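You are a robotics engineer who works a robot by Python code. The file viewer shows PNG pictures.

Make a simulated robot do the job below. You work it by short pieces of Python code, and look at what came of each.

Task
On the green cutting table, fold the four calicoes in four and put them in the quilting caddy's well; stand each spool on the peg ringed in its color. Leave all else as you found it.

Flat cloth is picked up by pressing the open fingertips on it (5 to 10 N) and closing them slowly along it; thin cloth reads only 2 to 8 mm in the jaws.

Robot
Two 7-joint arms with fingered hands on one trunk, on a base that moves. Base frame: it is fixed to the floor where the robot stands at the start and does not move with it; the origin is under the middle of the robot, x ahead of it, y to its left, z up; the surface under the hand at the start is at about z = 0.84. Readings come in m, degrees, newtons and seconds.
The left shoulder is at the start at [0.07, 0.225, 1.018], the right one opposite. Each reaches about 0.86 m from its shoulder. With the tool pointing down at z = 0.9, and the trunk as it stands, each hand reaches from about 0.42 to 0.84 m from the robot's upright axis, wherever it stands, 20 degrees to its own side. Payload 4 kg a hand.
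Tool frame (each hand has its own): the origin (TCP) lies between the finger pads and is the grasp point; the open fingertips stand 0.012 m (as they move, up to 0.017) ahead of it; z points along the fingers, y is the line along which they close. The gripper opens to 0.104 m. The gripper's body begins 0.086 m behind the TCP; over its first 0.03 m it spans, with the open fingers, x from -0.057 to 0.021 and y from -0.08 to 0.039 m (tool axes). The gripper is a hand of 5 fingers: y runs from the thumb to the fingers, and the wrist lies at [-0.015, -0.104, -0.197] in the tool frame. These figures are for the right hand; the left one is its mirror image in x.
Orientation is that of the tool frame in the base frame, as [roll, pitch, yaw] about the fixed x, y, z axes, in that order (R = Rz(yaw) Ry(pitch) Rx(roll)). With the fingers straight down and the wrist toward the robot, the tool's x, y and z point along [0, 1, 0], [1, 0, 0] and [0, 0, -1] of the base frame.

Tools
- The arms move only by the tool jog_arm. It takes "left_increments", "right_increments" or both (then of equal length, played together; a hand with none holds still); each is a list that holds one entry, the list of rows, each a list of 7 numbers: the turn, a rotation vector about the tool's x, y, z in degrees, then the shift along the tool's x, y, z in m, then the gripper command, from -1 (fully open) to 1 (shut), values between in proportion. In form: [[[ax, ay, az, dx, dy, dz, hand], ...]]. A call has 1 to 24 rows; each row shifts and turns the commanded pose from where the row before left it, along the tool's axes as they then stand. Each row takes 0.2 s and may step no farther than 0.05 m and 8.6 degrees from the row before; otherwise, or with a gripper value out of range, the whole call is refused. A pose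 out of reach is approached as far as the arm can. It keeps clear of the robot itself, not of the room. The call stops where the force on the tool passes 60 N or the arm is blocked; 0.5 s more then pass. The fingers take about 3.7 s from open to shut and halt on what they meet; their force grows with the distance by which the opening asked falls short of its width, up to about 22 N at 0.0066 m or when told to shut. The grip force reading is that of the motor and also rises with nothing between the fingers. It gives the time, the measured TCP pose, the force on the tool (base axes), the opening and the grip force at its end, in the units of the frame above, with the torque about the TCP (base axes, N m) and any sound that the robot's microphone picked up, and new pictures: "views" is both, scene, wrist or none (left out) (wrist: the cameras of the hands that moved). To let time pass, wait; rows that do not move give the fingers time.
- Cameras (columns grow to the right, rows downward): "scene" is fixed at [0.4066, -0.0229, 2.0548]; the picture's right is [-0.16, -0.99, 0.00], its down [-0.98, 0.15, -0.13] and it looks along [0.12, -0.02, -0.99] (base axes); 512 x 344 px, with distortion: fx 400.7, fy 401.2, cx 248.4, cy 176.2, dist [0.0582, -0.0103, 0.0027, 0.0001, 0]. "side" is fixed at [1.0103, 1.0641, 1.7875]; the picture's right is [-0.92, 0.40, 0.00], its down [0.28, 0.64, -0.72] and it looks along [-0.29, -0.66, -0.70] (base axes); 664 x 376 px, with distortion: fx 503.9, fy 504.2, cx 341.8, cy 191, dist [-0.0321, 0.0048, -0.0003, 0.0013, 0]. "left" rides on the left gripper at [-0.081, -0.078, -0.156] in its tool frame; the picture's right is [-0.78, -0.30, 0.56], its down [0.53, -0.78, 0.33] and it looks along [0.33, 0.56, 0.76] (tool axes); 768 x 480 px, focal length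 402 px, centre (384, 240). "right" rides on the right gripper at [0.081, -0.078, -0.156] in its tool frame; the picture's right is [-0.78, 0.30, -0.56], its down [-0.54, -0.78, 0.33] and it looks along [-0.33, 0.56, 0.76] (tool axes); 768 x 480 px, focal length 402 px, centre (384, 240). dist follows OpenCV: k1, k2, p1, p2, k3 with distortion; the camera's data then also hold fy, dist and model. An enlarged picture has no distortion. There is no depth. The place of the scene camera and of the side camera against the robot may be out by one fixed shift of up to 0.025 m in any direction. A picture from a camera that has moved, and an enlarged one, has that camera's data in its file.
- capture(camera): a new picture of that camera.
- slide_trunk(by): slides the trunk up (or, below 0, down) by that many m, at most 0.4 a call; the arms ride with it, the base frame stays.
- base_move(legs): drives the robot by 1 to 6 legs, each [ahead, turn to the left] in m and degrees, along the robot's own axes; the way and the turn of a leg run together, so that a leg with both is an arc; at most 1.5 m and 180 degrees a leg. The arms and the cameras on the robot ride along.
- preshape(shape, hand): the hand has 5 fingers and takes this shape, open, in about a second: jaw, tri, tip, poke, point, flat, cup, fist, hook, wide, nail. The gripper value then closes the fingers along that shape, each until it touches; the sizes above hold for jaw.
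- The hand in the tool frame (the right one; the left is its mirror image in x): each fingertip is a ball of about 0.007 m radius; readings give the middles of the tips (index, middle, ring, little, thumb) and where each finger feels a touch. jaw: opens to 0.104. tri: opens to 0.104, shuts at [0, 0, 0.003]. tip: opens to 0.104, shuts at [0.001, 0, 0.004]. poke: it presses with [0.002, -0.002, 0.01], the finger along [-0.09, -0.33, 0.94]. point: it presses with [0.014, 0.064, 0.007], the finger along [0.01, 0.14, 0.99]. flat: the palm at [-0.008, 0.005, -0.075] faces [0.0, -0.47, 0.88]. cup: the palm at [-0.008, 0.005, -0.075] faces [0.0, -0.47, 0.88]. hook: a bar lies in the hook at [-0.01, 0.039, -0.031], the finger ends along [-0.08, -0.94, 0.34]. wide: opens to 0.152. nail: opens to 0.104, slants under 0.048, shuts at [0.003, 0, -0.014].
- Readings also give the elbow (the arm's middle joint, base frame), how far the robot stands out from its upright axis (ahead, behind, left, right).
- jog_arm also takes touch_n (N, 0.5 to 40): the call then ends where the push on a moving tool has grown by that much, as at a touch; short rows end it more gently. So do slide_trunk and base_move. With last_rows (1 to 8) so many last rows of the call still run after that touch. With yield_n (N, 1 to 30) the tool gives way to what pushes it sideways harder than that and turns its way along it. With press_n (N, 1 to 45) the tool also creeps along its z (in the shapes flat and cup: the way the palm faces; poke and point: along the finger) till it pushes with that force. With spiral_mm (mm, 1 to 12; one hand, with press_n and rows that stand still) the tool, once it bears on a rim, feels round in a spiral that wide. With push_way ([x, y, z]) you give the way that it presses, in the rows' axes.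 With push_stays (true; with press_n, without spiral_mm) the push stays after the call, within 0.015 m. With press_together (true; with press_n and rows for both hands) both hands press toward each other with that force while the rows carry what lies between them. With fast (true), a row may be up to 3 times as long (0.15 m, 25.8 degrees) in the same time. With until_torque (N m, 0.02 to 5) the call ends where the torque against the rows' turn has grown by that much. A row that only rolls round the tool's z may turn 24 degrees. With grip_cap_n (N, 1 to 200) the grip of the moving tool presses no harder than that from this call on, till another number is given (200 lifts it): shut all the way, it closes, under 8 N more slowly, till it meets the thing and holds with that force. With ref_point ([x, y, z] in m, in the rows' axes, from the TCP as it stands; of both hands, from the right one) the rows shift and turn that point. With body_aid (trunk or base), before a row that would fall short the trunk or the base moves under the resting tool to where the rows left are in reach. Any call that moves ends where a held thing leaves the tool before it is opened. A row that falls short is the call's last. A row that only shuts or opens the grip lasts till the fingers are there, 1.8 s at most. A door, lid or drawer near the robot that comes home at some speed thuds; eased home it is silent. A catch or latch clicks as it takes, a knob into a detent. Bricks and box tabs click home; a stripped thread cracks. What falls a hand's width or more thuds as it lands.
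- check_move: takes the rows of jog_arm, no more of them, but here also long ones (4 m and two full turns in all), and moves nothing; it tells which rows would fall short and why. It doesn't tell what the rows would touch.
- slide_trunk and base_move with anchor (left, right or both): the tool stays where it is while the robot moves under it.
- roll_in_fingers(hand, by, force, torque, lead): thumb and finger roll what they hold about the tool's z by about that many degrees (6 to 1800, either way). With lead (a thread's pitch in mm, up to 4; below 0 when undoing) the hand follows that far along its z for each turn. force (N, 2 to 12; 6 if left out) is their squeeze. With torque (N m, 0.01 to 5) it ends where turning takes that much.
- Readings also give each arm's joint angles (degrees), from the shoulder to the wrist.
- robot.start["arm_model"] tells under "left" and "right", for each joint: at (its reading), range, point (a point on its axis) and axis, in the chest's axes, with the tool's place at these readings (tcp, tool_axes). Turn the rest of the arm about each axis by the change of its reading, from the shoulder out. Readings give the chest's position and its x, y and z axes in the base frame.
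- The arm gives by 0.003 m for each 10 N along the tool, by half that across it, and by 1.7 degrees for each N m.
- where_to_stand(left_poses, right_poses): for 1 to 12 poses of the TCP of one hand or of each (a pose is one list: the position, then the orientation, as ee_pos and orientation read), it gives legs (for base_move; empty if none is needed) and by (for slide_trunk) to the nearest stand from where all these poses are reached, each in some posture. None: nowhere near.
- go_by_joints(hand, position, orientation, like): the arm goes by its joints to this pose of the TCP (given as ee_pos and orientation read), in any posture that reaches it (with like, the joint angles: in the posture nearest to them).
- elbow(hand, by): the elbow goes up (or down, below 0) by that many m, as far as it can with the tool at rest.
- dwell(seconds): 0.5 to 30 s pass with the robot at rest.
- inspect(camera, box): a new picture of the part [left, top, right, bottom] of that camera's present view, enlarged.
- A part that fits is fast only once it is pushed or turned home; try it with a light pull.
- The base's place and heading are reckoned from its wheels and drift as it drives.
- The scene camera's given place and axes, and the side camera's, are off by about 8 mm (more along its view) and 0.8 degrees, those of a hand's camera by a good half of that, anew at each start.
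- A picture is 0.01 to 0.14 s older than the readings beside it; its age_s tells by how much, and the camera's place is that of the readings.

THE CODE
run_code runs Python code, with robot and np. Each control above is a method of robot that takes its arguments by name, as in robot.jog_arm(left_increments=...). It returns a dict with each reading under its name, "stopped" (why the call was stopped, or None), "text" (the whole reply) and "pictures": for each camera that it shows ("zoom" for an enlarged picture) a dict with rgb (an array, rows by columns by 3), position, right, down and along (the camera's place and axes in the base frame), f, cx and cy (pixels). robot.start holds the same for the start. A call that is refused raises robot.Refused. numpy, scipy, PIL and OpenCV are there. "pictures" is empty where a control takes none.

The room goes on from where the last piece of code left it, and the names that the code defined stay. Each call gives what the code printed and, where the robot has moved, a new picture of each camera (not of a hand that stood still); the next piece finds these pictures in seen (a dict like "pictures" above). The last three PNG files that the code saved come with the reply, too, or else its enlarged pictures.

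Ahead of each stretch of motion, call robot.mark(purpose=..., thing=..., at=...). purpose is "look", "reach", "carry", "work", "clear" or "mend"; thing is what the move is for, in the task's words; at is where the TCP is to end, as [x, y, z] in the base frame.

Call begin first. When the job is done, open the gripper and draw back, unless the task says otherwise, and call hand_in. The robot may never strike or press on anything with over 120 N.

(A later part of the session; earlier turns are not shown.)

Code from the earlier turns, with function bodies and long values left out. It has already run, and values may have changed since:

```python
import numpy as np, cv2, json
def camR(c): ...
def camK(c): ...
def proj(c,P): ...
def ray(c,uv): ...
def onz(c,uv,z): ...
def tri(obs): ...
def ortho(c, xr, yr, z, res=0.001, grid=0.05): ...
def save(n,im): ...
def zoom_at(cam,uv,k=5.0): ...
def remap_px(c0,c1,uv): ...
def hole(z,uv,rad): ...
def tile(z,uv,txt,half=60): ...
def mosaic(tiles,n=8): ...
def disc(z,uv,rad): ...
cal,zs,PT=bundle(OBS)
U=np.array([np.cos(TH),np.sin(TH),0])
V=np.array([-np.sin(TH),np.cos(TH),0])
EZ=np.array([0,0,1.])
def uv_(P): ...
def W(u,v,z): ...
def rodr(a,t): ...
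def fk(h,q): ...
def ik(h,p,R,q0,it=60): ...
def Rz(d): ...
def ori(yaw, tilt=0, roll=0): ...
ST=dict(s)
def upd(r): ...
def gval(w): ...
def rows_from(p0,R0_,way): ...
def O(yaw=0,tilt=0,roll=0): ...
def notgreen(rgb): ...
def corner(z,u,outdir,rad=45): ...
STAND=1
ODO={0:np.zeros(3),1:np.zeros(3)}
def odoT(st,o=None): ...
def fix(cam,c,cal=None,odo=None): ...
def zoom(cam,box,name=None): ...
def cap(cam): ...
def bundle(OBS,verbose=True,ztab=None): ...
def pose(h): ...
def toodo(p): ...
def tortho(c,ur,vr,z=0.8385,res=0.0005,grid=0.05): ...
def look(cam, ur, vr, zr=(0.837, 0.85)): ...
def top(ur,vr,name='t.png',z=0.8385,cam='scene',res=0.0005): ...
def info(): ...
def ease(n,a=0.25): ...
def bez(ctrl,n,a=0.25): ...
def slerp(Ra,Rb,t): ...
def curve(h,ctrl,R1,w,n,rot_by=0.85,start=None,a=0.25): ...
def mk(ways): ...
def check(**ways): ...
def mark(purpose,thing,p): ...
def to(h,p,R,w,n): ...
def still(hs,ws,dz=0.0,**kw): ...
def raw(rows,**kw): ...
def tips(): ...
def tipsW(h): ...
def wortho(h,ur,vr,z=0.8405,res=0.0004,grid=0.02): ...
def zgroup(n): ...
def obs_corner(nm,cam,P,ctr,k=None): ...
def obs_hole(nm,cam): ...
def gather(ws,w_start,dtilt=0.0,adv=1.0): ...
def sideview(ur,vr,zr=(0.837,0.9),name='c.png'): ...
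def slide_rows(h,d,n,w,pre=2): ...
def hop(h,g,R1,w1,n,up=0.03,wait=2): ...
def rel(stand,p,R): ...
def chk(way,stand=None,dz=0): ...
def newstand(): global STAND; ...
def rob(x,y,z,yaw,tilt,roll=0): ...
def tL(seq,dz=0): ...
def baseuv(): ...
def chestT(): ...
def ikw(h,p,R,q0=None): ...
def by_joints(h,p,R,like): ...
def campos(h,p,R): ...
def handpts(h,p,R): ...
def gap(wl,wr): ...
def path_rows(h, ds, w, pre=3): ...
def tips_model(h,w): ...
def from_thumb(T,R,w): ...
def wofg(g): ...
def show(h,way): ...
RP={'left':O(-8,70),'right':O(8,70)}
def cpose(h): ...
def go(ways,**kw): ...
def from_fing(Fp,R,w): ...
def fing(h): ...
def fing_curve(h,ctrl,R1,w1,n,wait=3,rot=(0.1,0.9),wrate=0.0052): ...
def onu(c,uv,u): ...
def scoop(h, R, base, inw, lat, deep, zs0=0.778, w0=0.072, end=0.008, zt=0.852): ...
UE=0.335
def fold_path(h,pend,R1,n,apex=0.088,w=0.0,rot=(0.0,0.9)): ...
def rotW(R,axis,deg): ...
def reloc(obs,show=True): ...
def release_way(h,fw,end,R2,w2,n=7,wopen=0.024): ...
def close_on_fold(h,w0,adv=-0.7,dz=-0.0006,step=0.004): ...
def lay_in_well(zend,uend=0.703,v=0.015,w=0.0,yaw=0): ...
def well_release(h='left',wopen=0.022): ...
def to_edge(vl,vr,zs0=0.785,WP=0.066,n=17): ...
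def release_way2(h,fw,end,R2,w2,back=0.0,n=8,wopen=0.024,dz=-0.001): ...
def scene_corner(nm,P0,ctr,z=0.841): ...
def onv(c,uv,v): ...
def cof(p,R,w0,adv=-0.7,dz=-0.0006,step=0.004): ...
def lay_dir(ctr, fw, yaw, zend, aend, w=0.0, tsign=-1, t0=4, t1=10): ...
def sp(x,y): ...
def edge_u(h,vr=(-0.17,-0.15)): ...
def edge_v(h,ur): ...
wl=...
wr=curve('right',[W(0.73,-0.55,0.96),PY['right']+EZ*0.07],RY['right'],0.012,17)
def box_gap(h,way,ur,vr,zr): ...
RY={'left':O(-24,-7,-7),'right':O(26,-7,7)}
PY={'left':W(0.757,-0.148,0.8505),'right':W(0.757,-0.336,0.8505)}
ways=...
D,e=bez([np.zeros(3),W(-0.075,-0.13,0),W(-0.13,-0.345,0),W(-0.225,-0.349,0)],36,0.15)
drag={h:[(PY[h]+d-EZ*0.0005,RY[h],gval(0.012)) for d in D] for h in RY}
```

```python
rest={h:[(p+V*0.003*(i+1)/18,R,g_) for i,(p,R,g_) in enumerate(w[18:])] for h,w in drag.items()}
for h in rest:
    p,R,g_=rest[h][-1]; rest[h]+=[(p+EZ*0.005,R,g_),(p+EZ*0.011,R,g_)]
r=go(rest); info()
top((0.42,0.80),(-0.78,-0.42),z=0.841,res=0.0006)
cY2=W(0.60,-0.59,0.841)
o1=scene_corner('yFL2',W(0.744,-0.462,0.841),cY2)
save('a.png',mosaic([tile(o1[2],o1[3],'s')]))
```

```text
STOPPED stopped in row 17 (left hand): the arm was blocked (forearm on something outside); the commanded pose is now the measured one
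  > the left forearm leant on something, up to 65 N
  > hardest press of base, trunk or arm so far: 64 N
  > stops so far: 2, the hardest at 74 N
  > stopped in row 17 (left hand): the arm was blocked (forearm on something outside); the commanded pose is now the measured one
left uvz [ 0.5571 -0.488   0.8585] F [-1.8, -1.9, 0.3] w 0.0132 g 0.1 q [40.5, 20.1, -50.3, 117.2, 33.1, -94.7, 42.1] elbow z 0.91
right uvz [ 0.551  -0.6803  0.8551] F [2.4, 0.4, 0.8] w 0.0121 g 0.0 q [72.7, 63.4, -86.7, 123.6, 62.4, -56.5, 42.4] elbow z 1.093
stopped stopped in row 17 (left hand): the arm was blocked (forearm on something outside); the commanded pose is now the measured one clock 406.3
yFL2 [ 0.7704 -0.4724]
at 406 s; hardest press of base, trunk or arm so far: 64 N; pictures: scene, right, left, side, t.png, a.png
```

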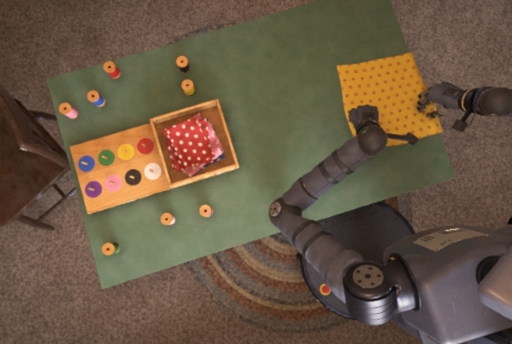

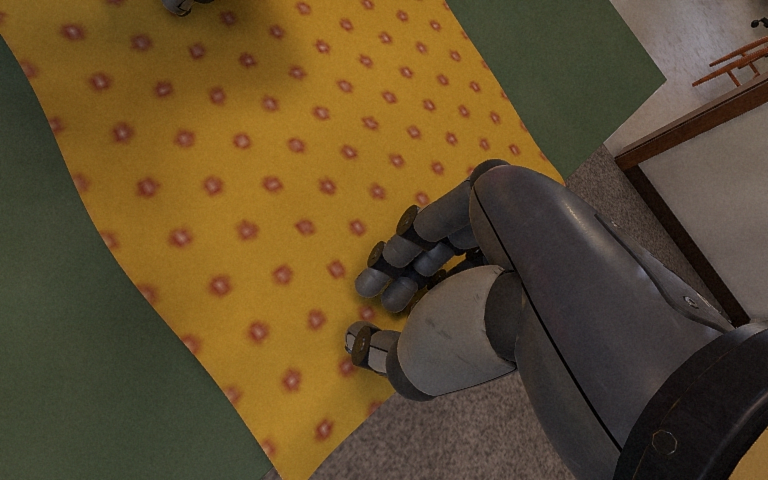

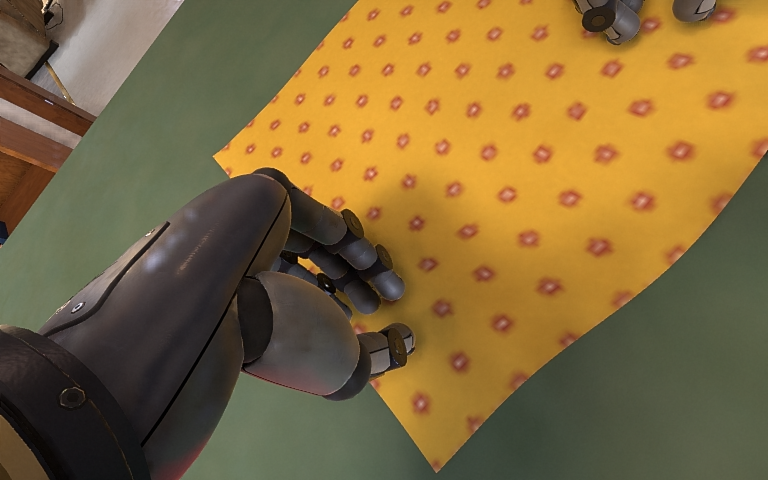

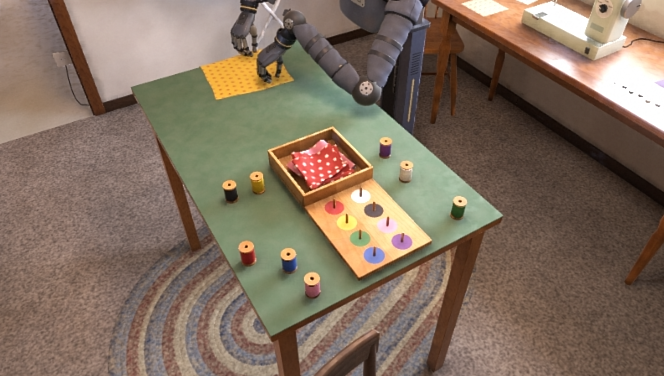

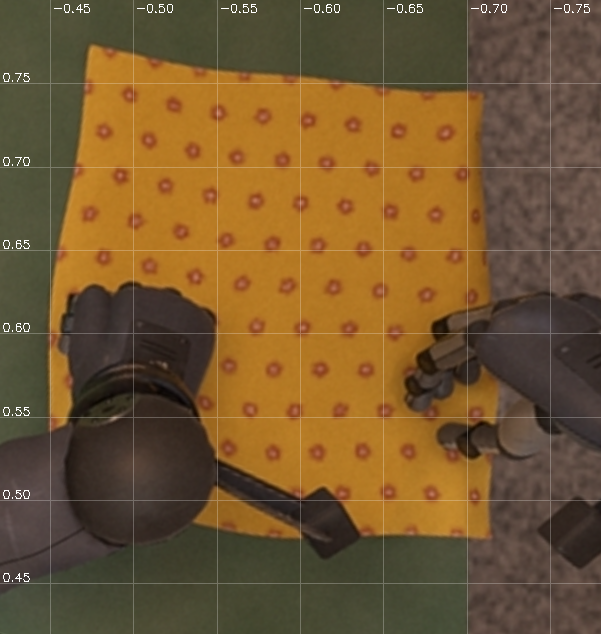

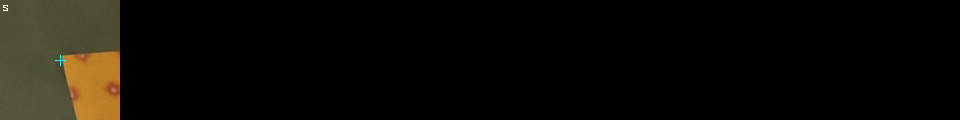

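```python
print(uv_(np.array(ST['left_elbow'])),ST['left_elbow'])
mark('mend','yellow calico',pose('left')[0])
r=upd(robot.elbow(hand='left',by=0.08)); print(r['stopped'],r['text'].split('\n')[-3:]); info()
ways={}
for h in('left','right'):
    p,R=cpose(h); ways[h]=[(np.r_[p[:2],0.861],RY[h],gval(0.012)),(np.r_[p[:2],0.865],RY[h],gval(0.012))]
r=go(ways); info()
mark('work','yellow calico',W(0.375,-0.49,0.853))
r=upd(robot.base_move(legs=[[-0.218,0]],anchor='both')); print(r['stopped'],r['text'].split('\n')[-2:]); newstand(); info(); print(baseuv())
```

```text
[ 0.3793 -0.1776] [0.4, -0.124, 0.91]
None ['chest axes: [[0.9892, 0.1469, -0.0001], [-0.1469, 0.9892, 0.0], [0.0001, 0.0, 1.0]]', 'hardest press of base, trunk or arm so far: 64 N', 'stops so far: 2, the hardest at 74 N']
left uvz [ 0.5575 -0.4873  0.8585] F [0.2, -3.7, -1.6] w 0.0132 g 0.1 q [57.6, 29.1, -69.8, 117.2, 43.3, -82.9, 57.0] elbow z 0.988
right uvz [ 0.5515 -0.6796  0.8546] F [2.9, 0.1, 0.4] w 0.0121 g 0.1 q [72.6, 63.3, -86.8, 123.5, 62.3, -56.4, 42.4] elbow z 1.093
stopped None clock 407.4
  > hardest press of base, trunk or arm so far: 64 N
  > stops so far: 2, the hardest at 74 N
left uvz [ 0.5575 -0.487   0.865 ] F [-0.1, -1.2, -2.0] w 0.0132 g 0.0 q [58.0, 29.3, -68.5, 116.8, 45.9, -82.9, 56.0] elbow z 0.99
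right uvz [ 0.5516 -0.6799  0.8648] F [2.1, 1.1, -0.5] w 0.0121 g 0.1 q [73.6, 63.6, -86.0, 124.0, 63.8, -57.5, 42.1] elbow z 1.096
stopped None clock 408.2
None ['hardest press of base, trunk or arm so far: 64 N', 'stops so far: 2, the hardest at 74 N']
left uvz [ 0.5559 -0.4845  0.8655] F [-0.6, 0.0, -2.1] w 0.0132 g 0.0 q [69.8, 10.1, -63.9, 56.5, 58.6, -66.3, 19.2] elbow z 1.037
right uvz [ 0.5509 -0.6773  0.8655] F [1.0, 0.0, 0.9] w 0.0121 g 0.0 q [76.9, 34.1, -80.6, 65.5, 83.2, -57.3, 6.9] elbow z 1.08
stopped None clock 413.4
(array([-0.1163, -0.5013]), np.float64(0.5522912143197347))
at 413 s; hardest press of base, trunk or arm so far: 64 N; pictures: scene, right, left, side
```

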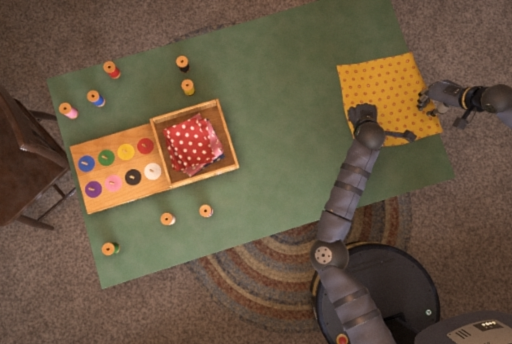

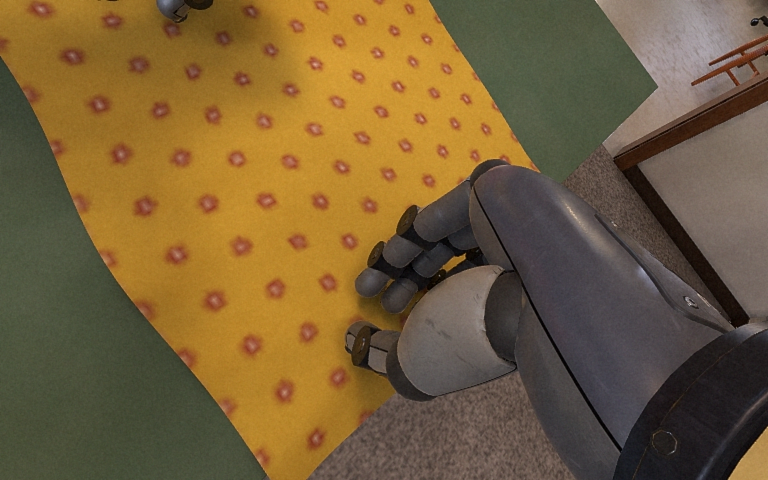

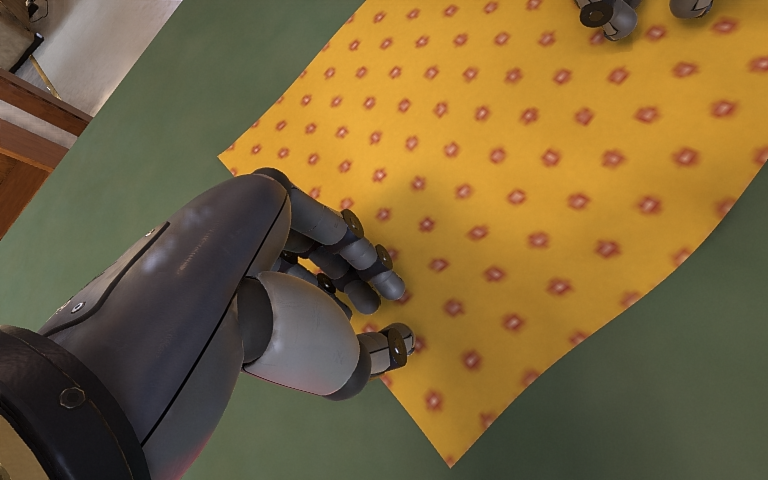

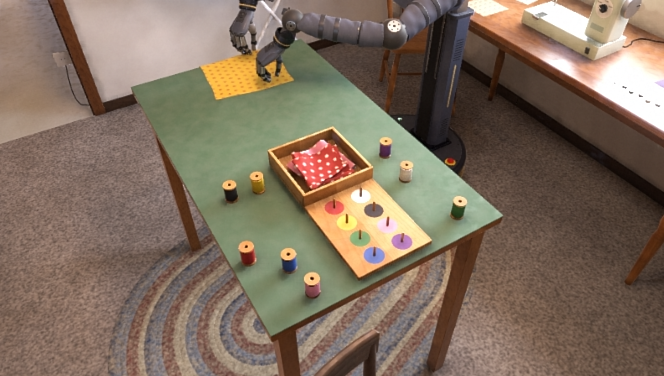

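```python
o1=obs_corner('yFL2','scene',PT['yFL2'],cY2); o1s=obs_corner('yFL2','side',PT['yFL2'],cY2)
P,e=tri([(fix('scene',o1[2]),o1[3]),(fix('side',o1s[2]),o1s[3])]); print(np.r_[uv_(P),P[2]],e)
Pn=np.ravel(onz(fix('left',cap('left')),(451,467),0.841)); o2s=obs_corner('yNL2','side',Pn,cY2); PT['yNL2']=np.ravel(onz(fix('side',o2s[2]),o2s[3],0.841)); print(uv_(Pn),uv_(PT['yNL2']))
PT['tFR']=W(0.993,-0.7005,0.8395)
obs=[obs_corner('yFL2','left',PT['yFL2'],cY2),obs_corner('yNL2','left',PT['yNL2'],cY2)]
reloc(obs+[o1,o1s,o2s]); print(baseuv()); print(edge_v('right',(0.79,0.85)),edge_v('right',(0.90,0.96)))
a=wortho('left',(0.44,0.80),(-0.76,-0.42),z=0.841,res=0.0005); b=wortho('right',(0.44,0.80),(-0.76,-0.42),z=0.841,res=0.0005); save('a.png',np.hstack([a,b]))
```

```text
[ 0.7728 -0.4736  0.8419] [array([ 0.4, -0.9]), array([0.9, 0.5])]
[ 0.4941 -0.4494] [ 0.4965 -0.444 ]
odo change mm/deg [ 0.74  7.27 -0.3 ] res mm [ 2.7  0.3 -0.9 -0.1 -0.3  2.2  3.4  1.  -0.1  0.1]
(array([-0.1145, -0.4942]), np.float64(0.25114037529721944))
-0.6993 -0.6993
at 413 s; hardest press of base, trunk or arm so far: 64 N; pictures: m.png, a.png
```

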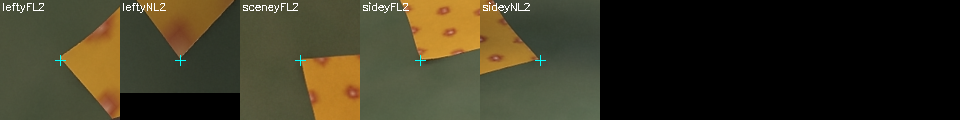

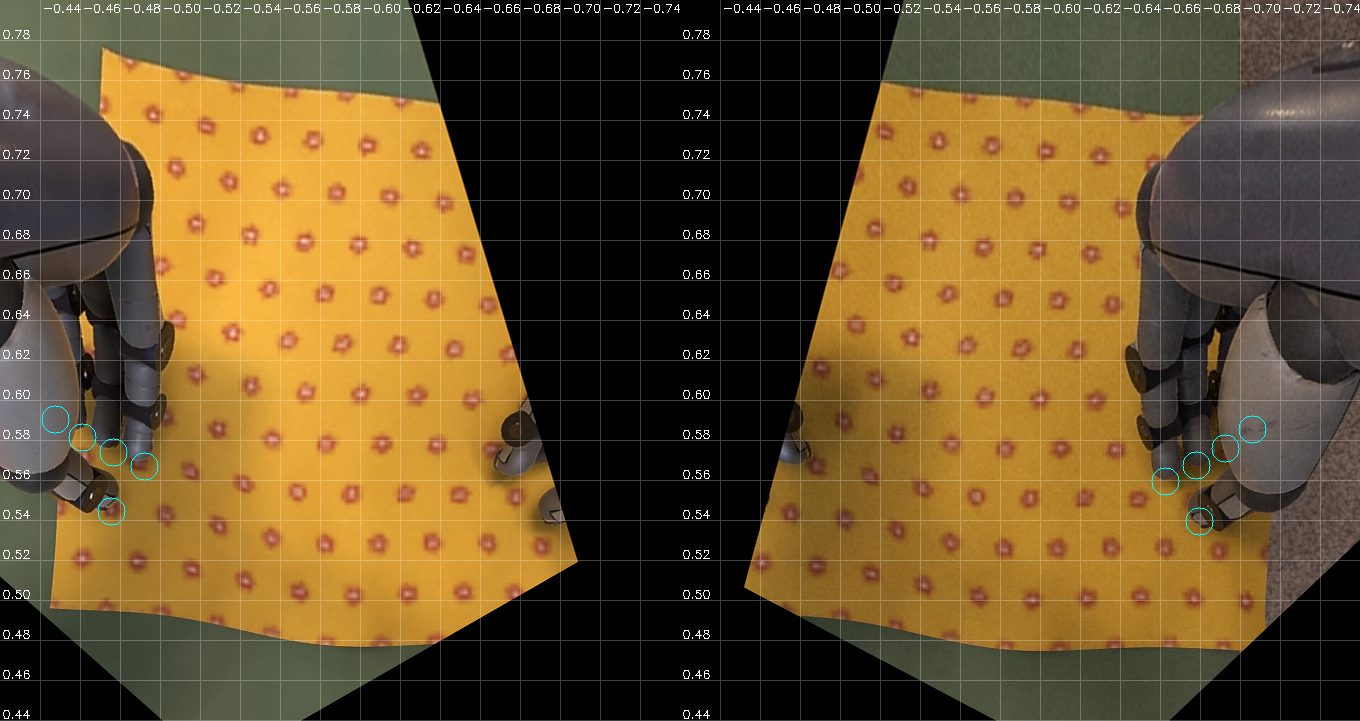

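```python
ODO[STAND][:2]+=(-V*0.0012)[:2]
print(uv_(np.array(ST['left_elbow'])),ST['left_elbow'])
PY={'left':W(0.562,-0.482,0.8502),'right':W(0.552,-0.672,0.8502)}
DD={'left':W(-0.192,-0.005,0),'right':W(-0.172,-0.005,0)}
e=ease(19,0.2)
ways={h:[(PY[h]+EZ*z,RY[h],gval(0.012)) for z in(0.008,0.003,0.0)]+[(PY[h]+DD[h]*s,RY[h],gval(0.012)) for s in e] for h in PY}
print(gap(ways['left'],ways['right']).min())
if check(**ways):
    r=go({h:w[:13] for h,w in ways.items()}); info(); print(uv_(np.array(ST['left_elbow'])))
    if ST['left_elbow'][2]>0.95 and not r['stopped']:
        r=go({h:w[13:] for h,w in ways.items()}); info(); print(uv_(np.array(ST['left_elbow'])))
    top((0.26,0.62),(-0.78,-0.42),z=0.841,res=0.0006)
    a=wortho('left',(0.26,0.62),(-0.76,-0.42),z=0.841,res=0.0005); b=wortho('right',(0.26,0.62),(-0.76,-0.42),z=0.841,res=0.0005); save('a.png',np.hstack([a,b]))
```

```text
[ 0.258  -0.2366] [0.288, -0.199, 1.037]
0.071
left_increments 22 max step 0.0118 0.12
right_increments 22 max step 0.0106 0.39
every row is in reach
  > left_touch: [-, [0.0156, 0.0099, 0.0117], -, -, -]
  > hardest press of base, trunk or arm so far: 64 N
  > stops so far: 2, the hardest at 74 N
left uvz [ 0.4614 -0.4847  0.8547] F [1.9, -2.7, 4.7] w 0.0128 g 0.0 q [62.5, 21.1, -66.3, 86.9, 51.6, -72.1, 37.3] elbow z 1.004
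right uvz [ 0.4618 -0.6737  0.8544] F [2.2, 3.3, 5.8] w 0.0128 g 0.0 q [74.2, 47.4, -83.3, 92.3, 74.6, -55.0, 23.1] elbow z 1.079
stopped None clock 416.4
[ 0.2292 -0.175 ]
  > left_touch: [-, [0.0152, 0.0113, 0.0118], -, -, -]
  > hardest press of base, trunk or arm so far: 64 N
  > stops so far: 2, the hardest at 74 N
left uvz [ 0.3713 -0.4876  0.8547] F [3.3, -0.7, 9.3] w 0.0132 g 0.0 q [57.5, 26.6, -67.2, 107.5, 46.0, -79.3, 49.8] elbow z 0.985
right uvz [ 0.3809 -0.6768  0.8545] F [3.6, 1.2, 11.3] w 0.0121 g 0.2 q [71.3, 57.2, -83.1, 111.2, 67.5, -56.5, 34.3] elbow z 1.081
stopped None clock 418.7
[ 0.2059 -0.1466]
at 419 s; hardest press of base, trunk or arm so far: 64 N; pictures: scene, right, left, side, t.png, a.png
```

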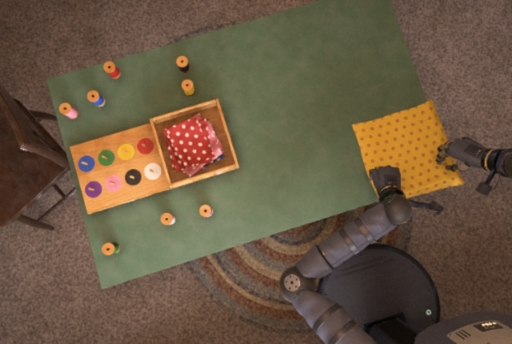

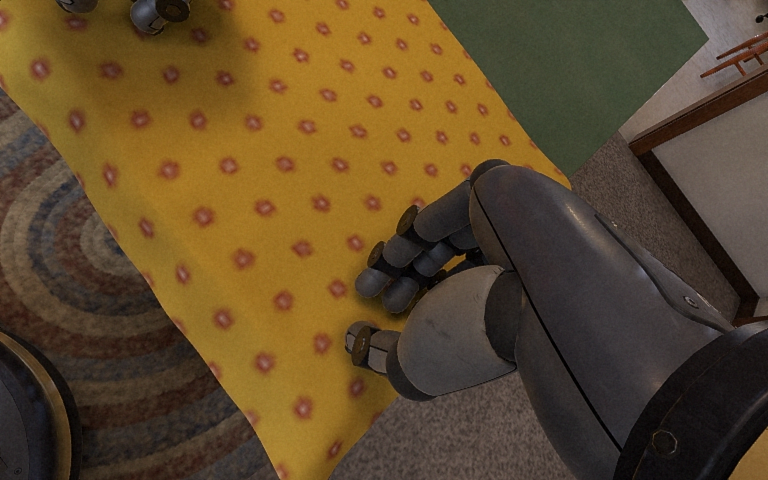

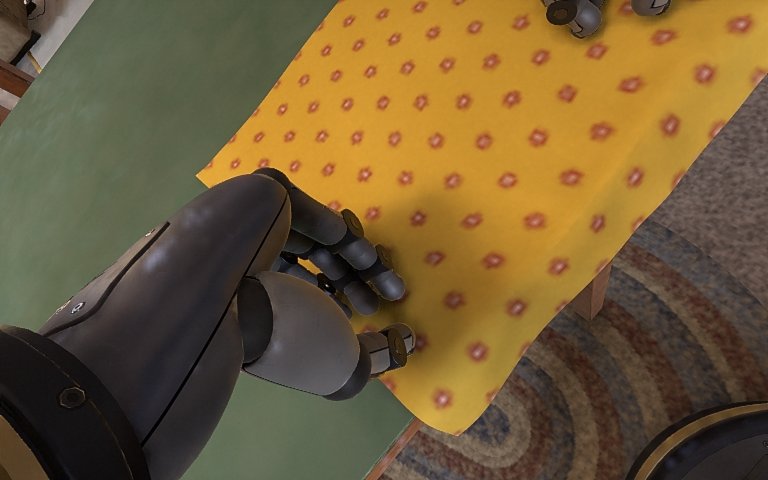

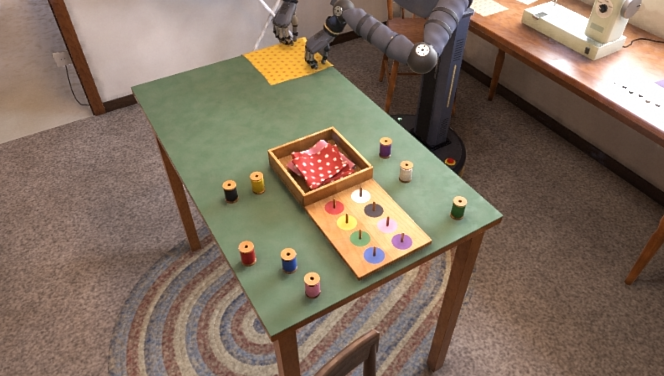

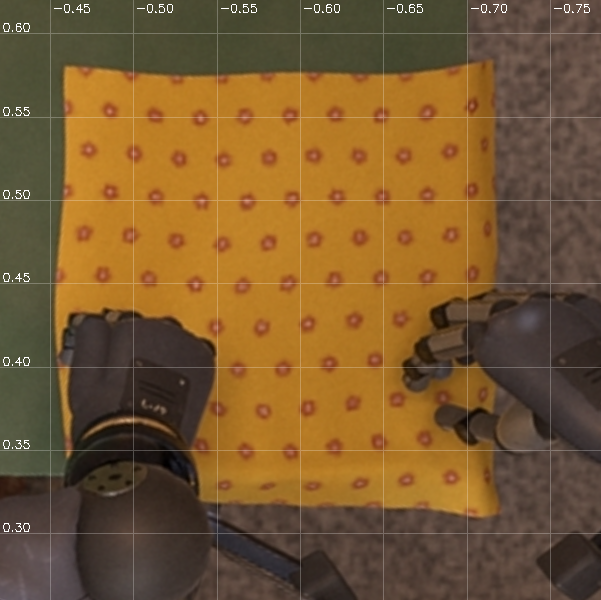

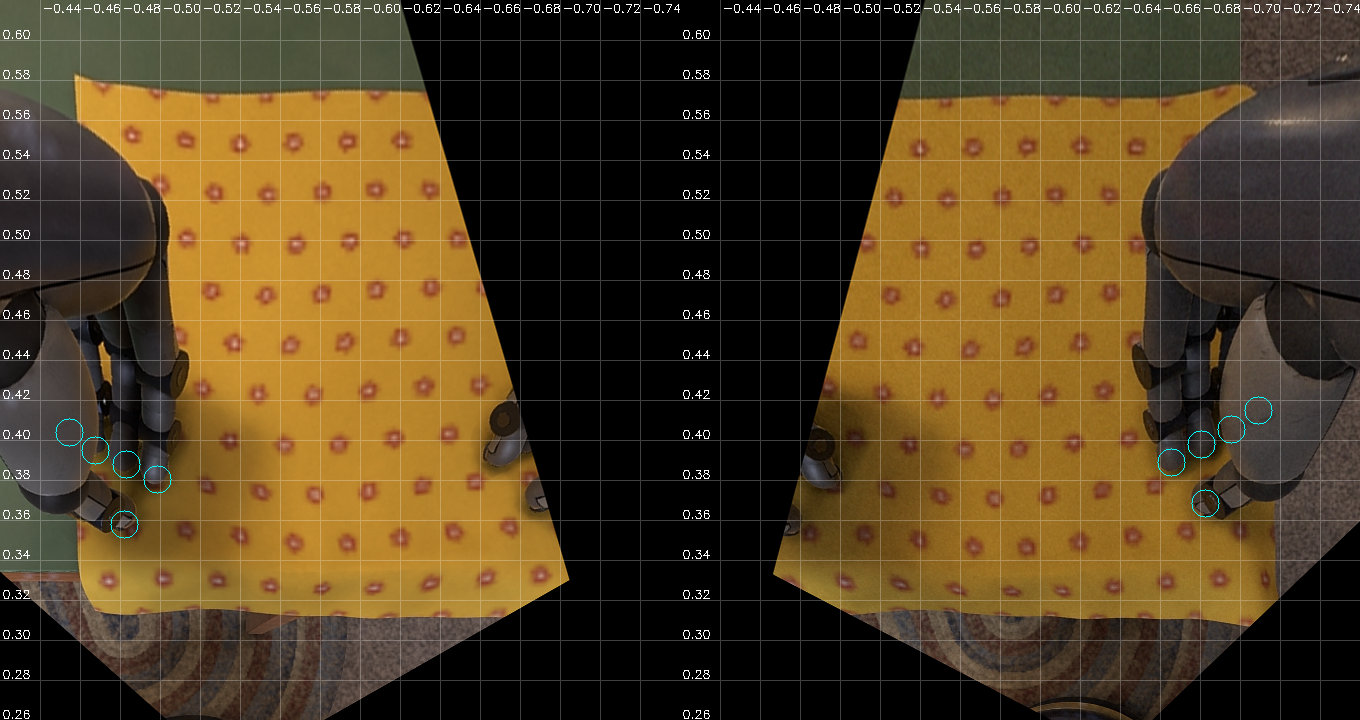

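```python
print(edge_u('left',(-0.452,-0.438)))
ways=to_edge(-0.484,-0.693,0.782,0.068)
print(gap(ways['left'],ways['right']).min())
mark('reach','yellow calico',ways['left'][-1][0])
if check(**ways):
    r=go(ways); info(); print(uv_(np.array(ST['left_elbow'])))
    zl=zoom('left',[260,180,620,420]); zr=zoom('right',[148,180,508,420]); save('a.png',zl['rgb']); save('b.png',zr['rgb'])
    top((0.26,0.62),(-0.78,-0.42),z=0.841,res=0.0006)
```

```text
0.3343
0.038
left_increments 17 max step 0.0094 5.28
right_increments 17 max step 0.0096 5.33
every row is in reach
  > hardest press of base, trunk or arm so far: 64 N
  > stops so far: 2, the hardest at 74 N
left uvz [ 0.2991 -0.4847  0.8195] F [-1.0, -0.4, 1.8] w 0.0669 g 0.0 q [26.5, 26.7, -96.3, 106.8, -82.3, -86.2, 103.1] elbow z 0.869
right uvz [ 0.2989 -0.6929  0.8201] F [3.4, 0.7, 3.8] w 0.0686 g 0.1 q [17.9, 57.7, -86.1, 115.0, -90.5, -79.0, 125.0] elbow z 0.958
stopped None clock 423.4
[ 0.0794 -0.1483]
at 423 s; hardest press of base, trunk or arm so far: 64 N; pictures: scene, right, left, side, a.png, b.png, t.png
```

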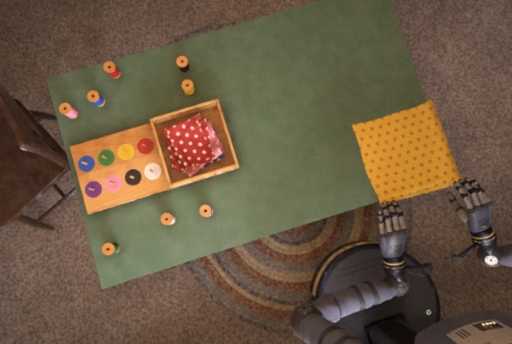

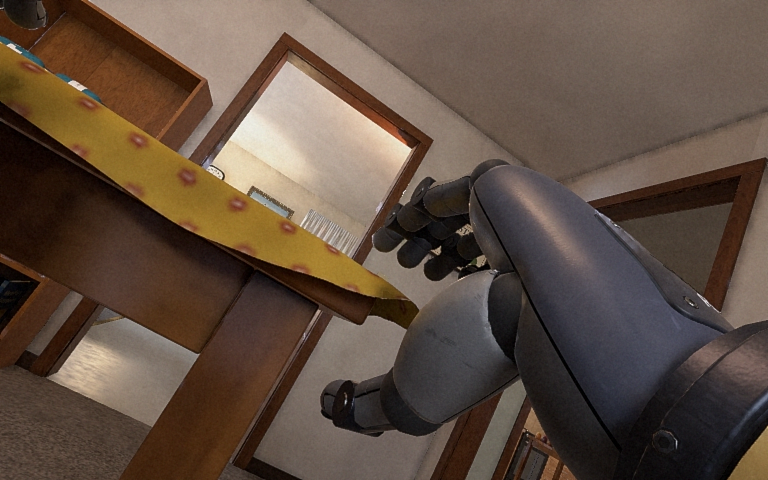

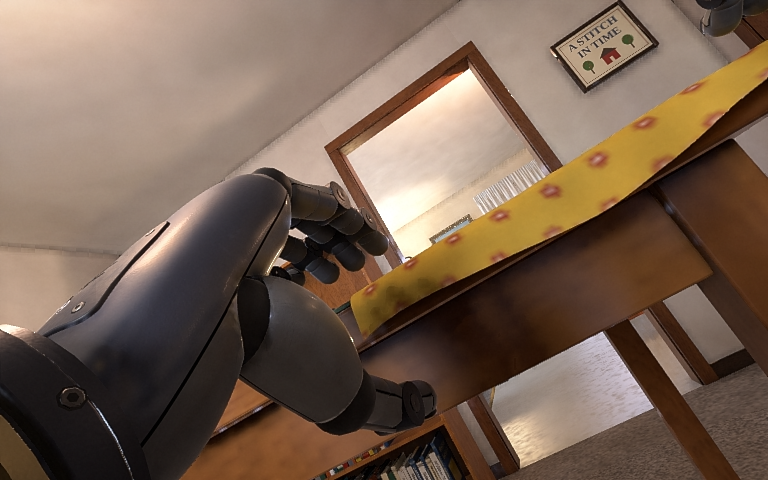

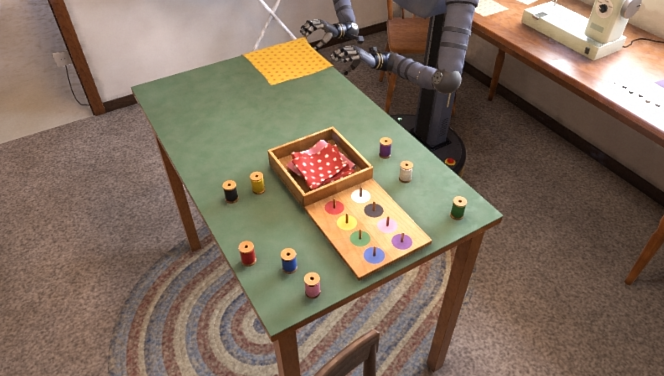

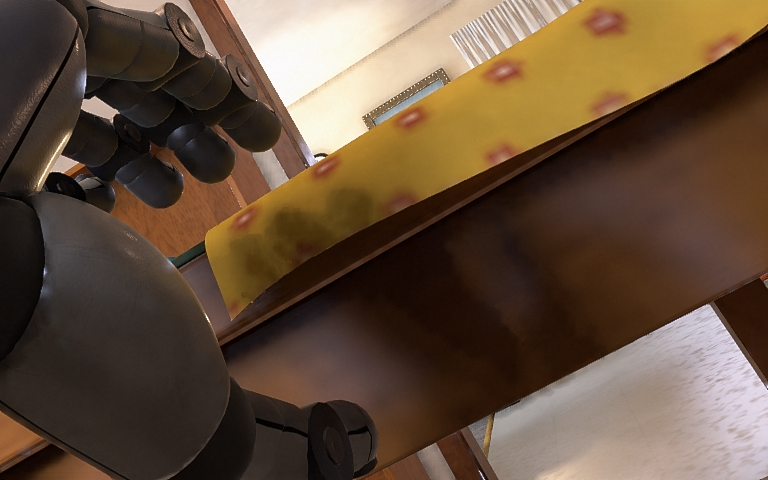

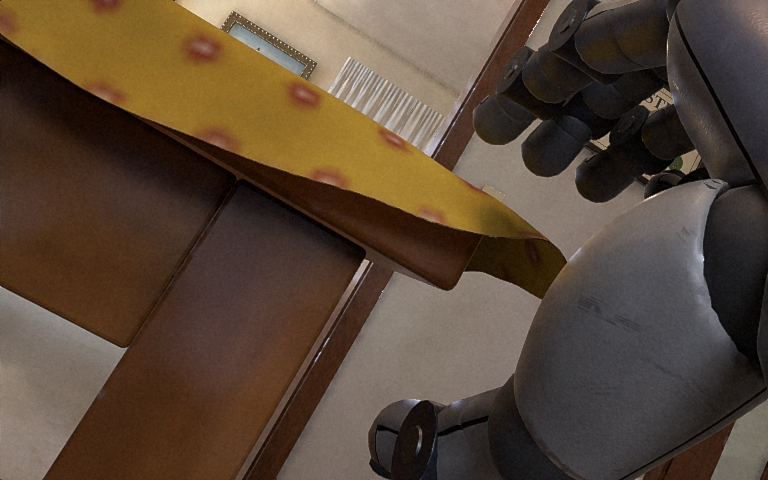

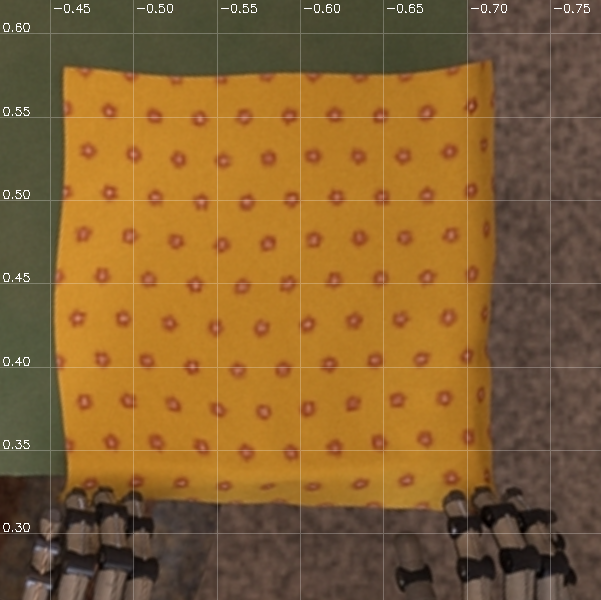

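```python
ways={'left':scoop('left',RP['left'],W(UE+0.002,-0.484,0),U,0,0.002,zs0=0.782,w0=0.068,end=0.007),'right':scoop('right',RP['right'],W(UE+0.001,-0.693,0),U,0,0.001,zs0=0.782,w0=0.068,end=0.007)}
for h in ways: ways[h]=ways[h]+[ways[h][-1]]
if check(**ways):
    r=go(ways,grip_cap_n=15); info()
    save('a.png',zoom('left',[260,200,560,400])['rgb']); save('b.png',zoom('right',[208,200,508,400])['rgb'])
    top((0.26,0.62),(-0.78,-0.42),z=0.845,res=0.0006)
```

```text
left_increments 19 max step 0.015 1.1
right_increments 19 max step 0.015 0.98
every row is in reach
  > hardest press of base, trunk or arm so far: 64 N
  > stops so far: 2, the hardest at 74 N
left uvz [ 0.3304 -0.4839  0.8592] F [0.0, -2.2, 1.7] w 0.0 g 8.3 q [30.5, 27.7, -92.9, 110.6, -78.0, -83.1, 100.1] elbow z 0.882
right uvz [ 0.3298 -0.6927  0.8611] F [3.6, 0.1, 2.3] w 0.0 g 14.9 q [22.5, 59.8, -83.6, 119.1, -85.8, -75.0, 123.2] elbow z 0.973
stopped None clock 427.7
at 429 s; hardest press of base, trunk or arm so far: 64 N; pictures: scene, right, left, side, a.png, b.png, t.png
```

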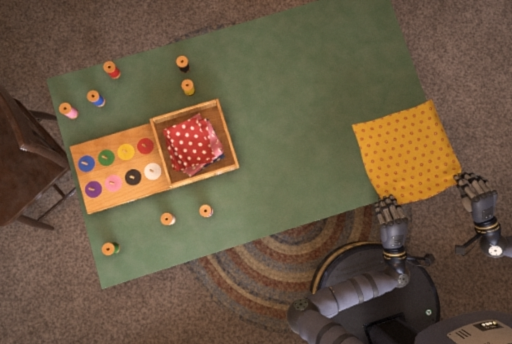

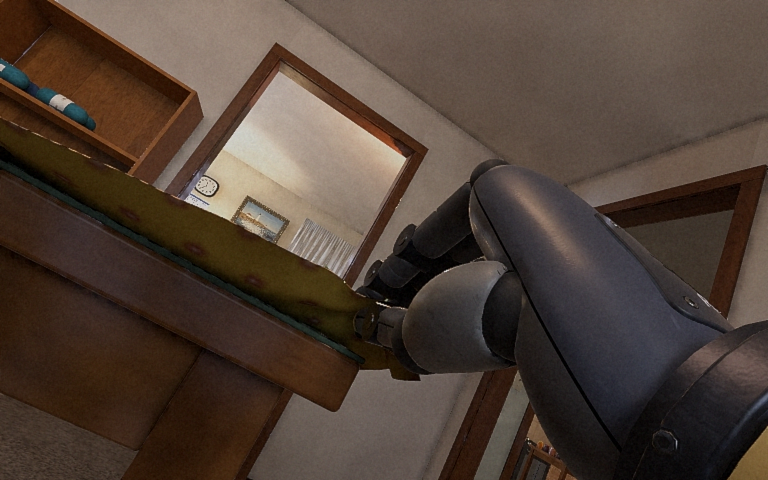

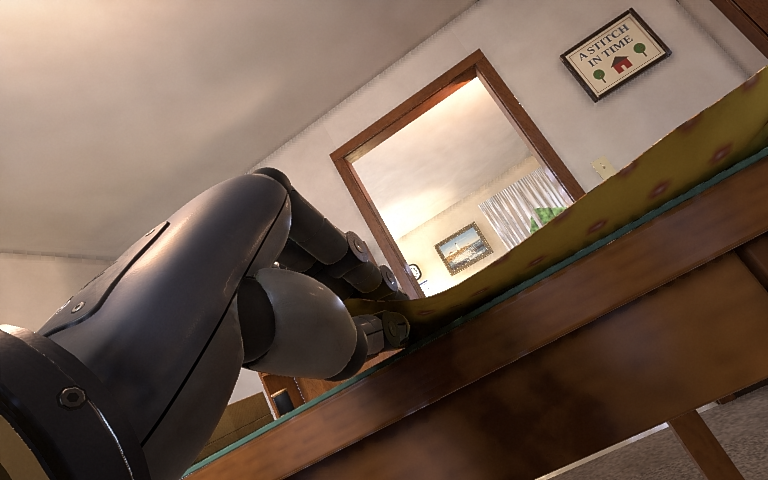

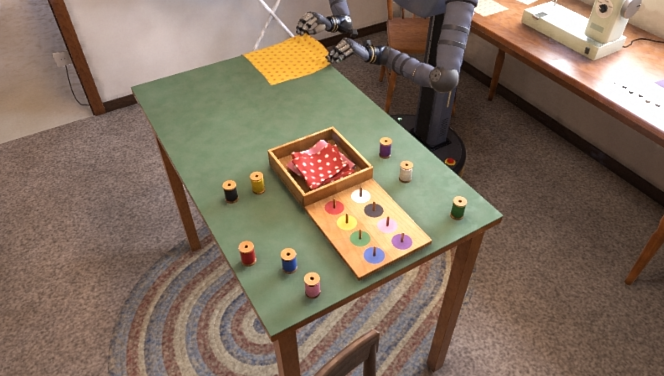

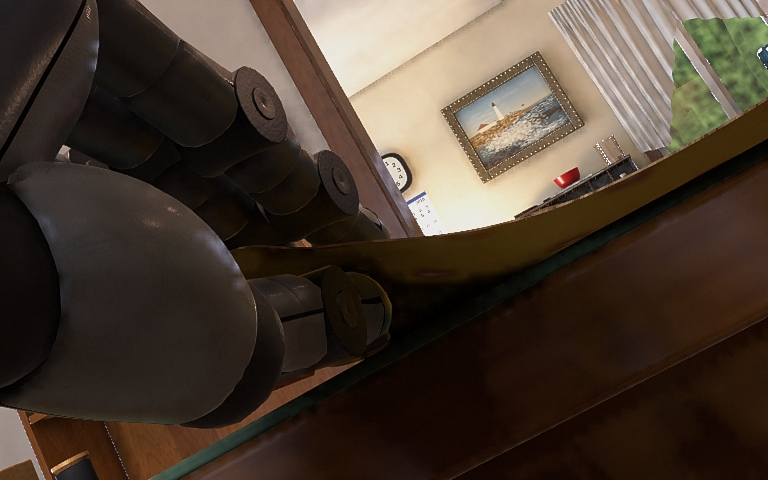

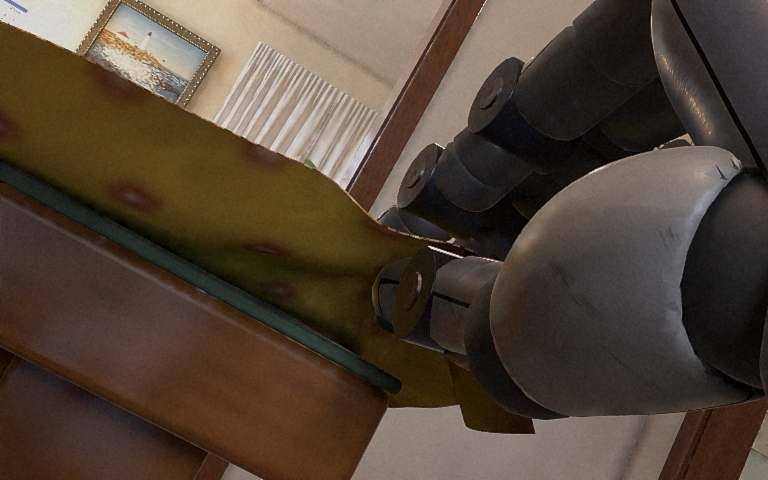

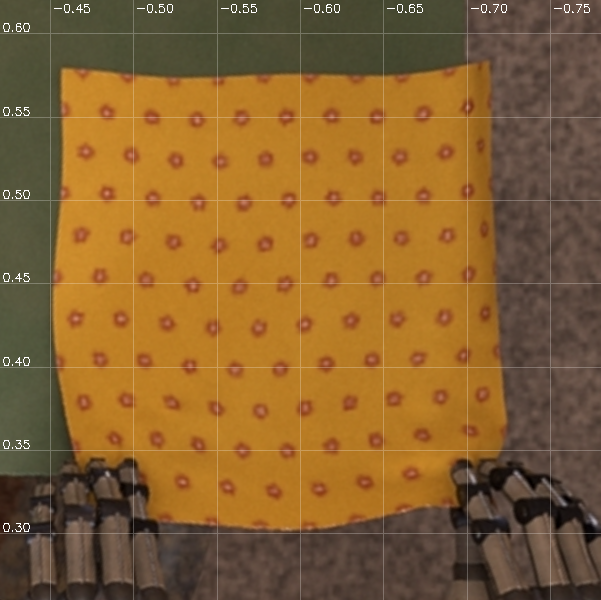

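```python
PE={'left':W(0.541,-0.4815,0.864),'right':W(0.551,-0.692,0.864)}
RE={'left':O(-8,-22,-7),'right':O(4,-22,7)}
ways={h:[(cpose(h)[0],cpose(h)[1],gval(0))]+fold_path(h,PE[h],RE[h],22) for h in PE}
ok=check(**ways); print(ok, gap(ways['left'],ways['right']).min())
if ok:
    mark('work','yellow calico',PE['left'])
    r=go(ways); info()
    top((0.36,0.66),(-0.78,-0.40),z=0.842)
    a=wortho('left',(0.40,0.62),(-0.72,-0.42),z=0.843,res=0.0005); b=wortho('right',(0.40,0.62),(-0.76,-0.46),z=0.843,res=0.0005); save('a.png',np.hstack([a,b]))
```

```text
left_increments 23 max step 0.0141 4.65
right_increments 23 max step 0.0148 4.66
every row is in reach
True 0.036
  > hardest press of base, trunk or arm so far: 64 N
  > stops so far: 2, the hardest at 74 N
left uvz [ 0.5401 -0.4819  0.8647] F [-1.8, -1.2, -0.2] w 0.0 g 15.0 q [70.1, 0.5, -52.9, 44.5, 48.0, -83.1, 29.1] elbow z 1.04
right uvz [ 0.5503 -0.6914  0.8631] F [0.8, 0.7, 0.1] w 0.0 g 14.8 q [76.2, 26.3, -73.5, 53.6, 73.7, -75.1, 24.9] elbow z 1.075
stopped None clock 437.1
at 438 s; hardest press of base, trunk or arm so far: 64 N; pictures: scene, right, left, side, t.png, a.png
```

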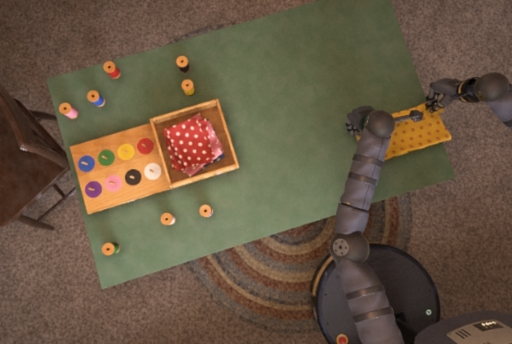

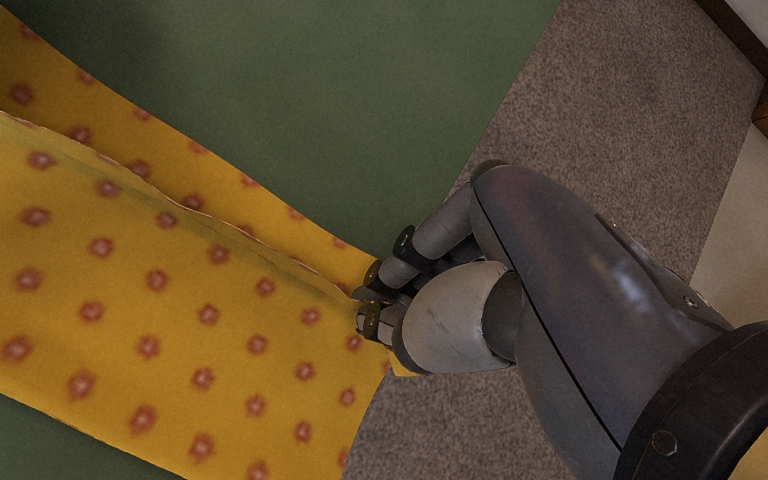

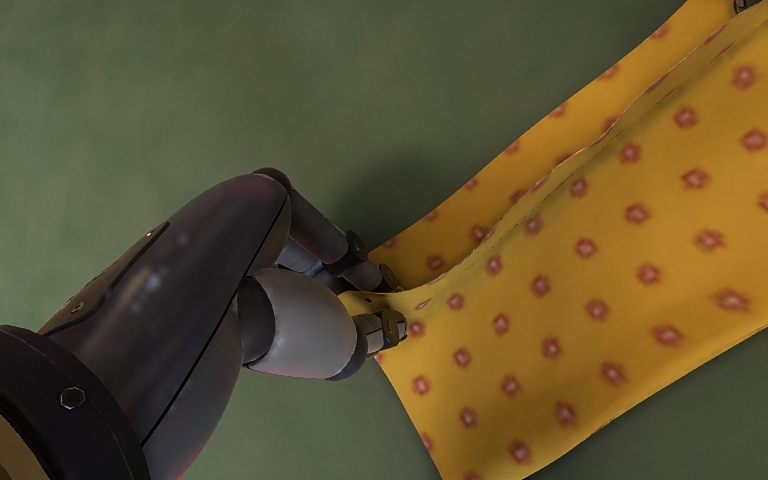

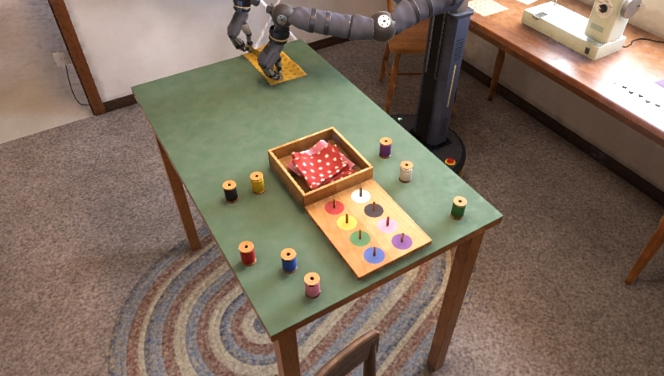

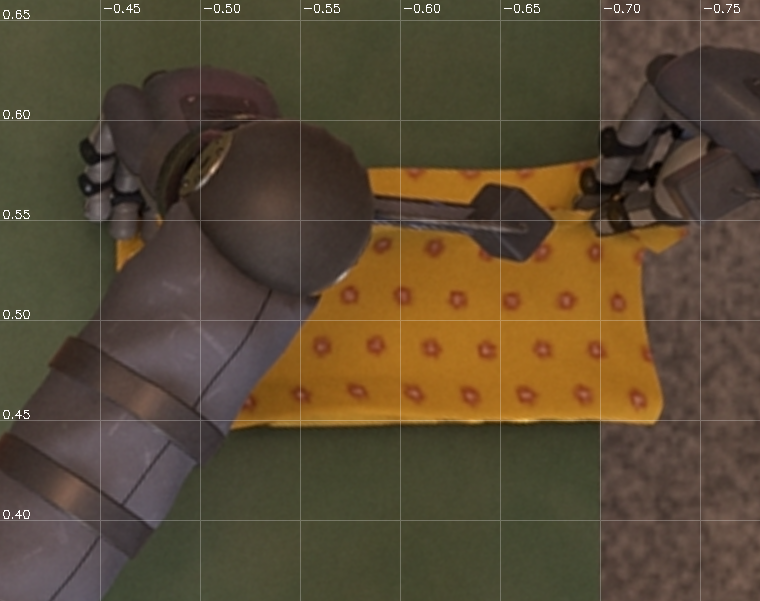

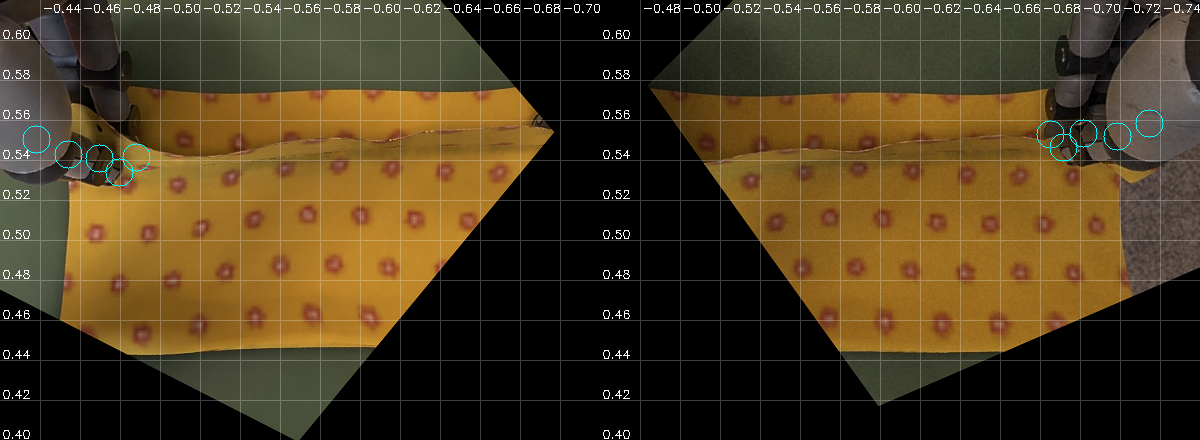

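```python
ways={'left':release_way2('left',U,W(0.55,-0.33,0.96),O(-48,-2),0.041,back=0.0,n=10),
      'right':release_way2('right',U,W(0.60,-0.77,0.94),O(42,8),0.05,back=0.0,n=10)}
ok=check(**ways); print(ok, gap(ways['left'],ways['right']).min())
if ok:
    mark('clear','yellow calico',ways['left'][-1][0])
    r=go(ways); info()
    top((0.36,0.66),(-0.78,-0.40),z=0.842)
    sideview((0.36,0.62),(-0.76,-0.42),(0.83,0.92))
```

```text
left_increments 18 max step 0.021 4.2
right_increments 18 max step 0.0134 4.25
every row is in reach
True 0.033
  > hardest press of base, trunk or arm so far: 64 N
  > stops so far: 2, the hardest at 74 N
left uvz [ 0.5496 -0.3299  0.9593] F [0.7, -2.4, 0.1] w 0.0405 g 0.1 q [68.5, 26.3, -44.5, 66.8, 69.4, -80.0, -20.6] elbow z 1.044
right uvz [ 0.6007 -0.7713  0.9396] F [2.4, 1.3, 1.5] w 0.0504 g 0.1 q [74.2, 37.5, -59.8, 52.5, 92.8, -60.9, -36.3] elbow z 1.077
stopped None clock 446.5
at 447 s; hardest press of base, trunk or arm so far: 64 N; pictures: scene, right, left, side, t.png, c.png
```

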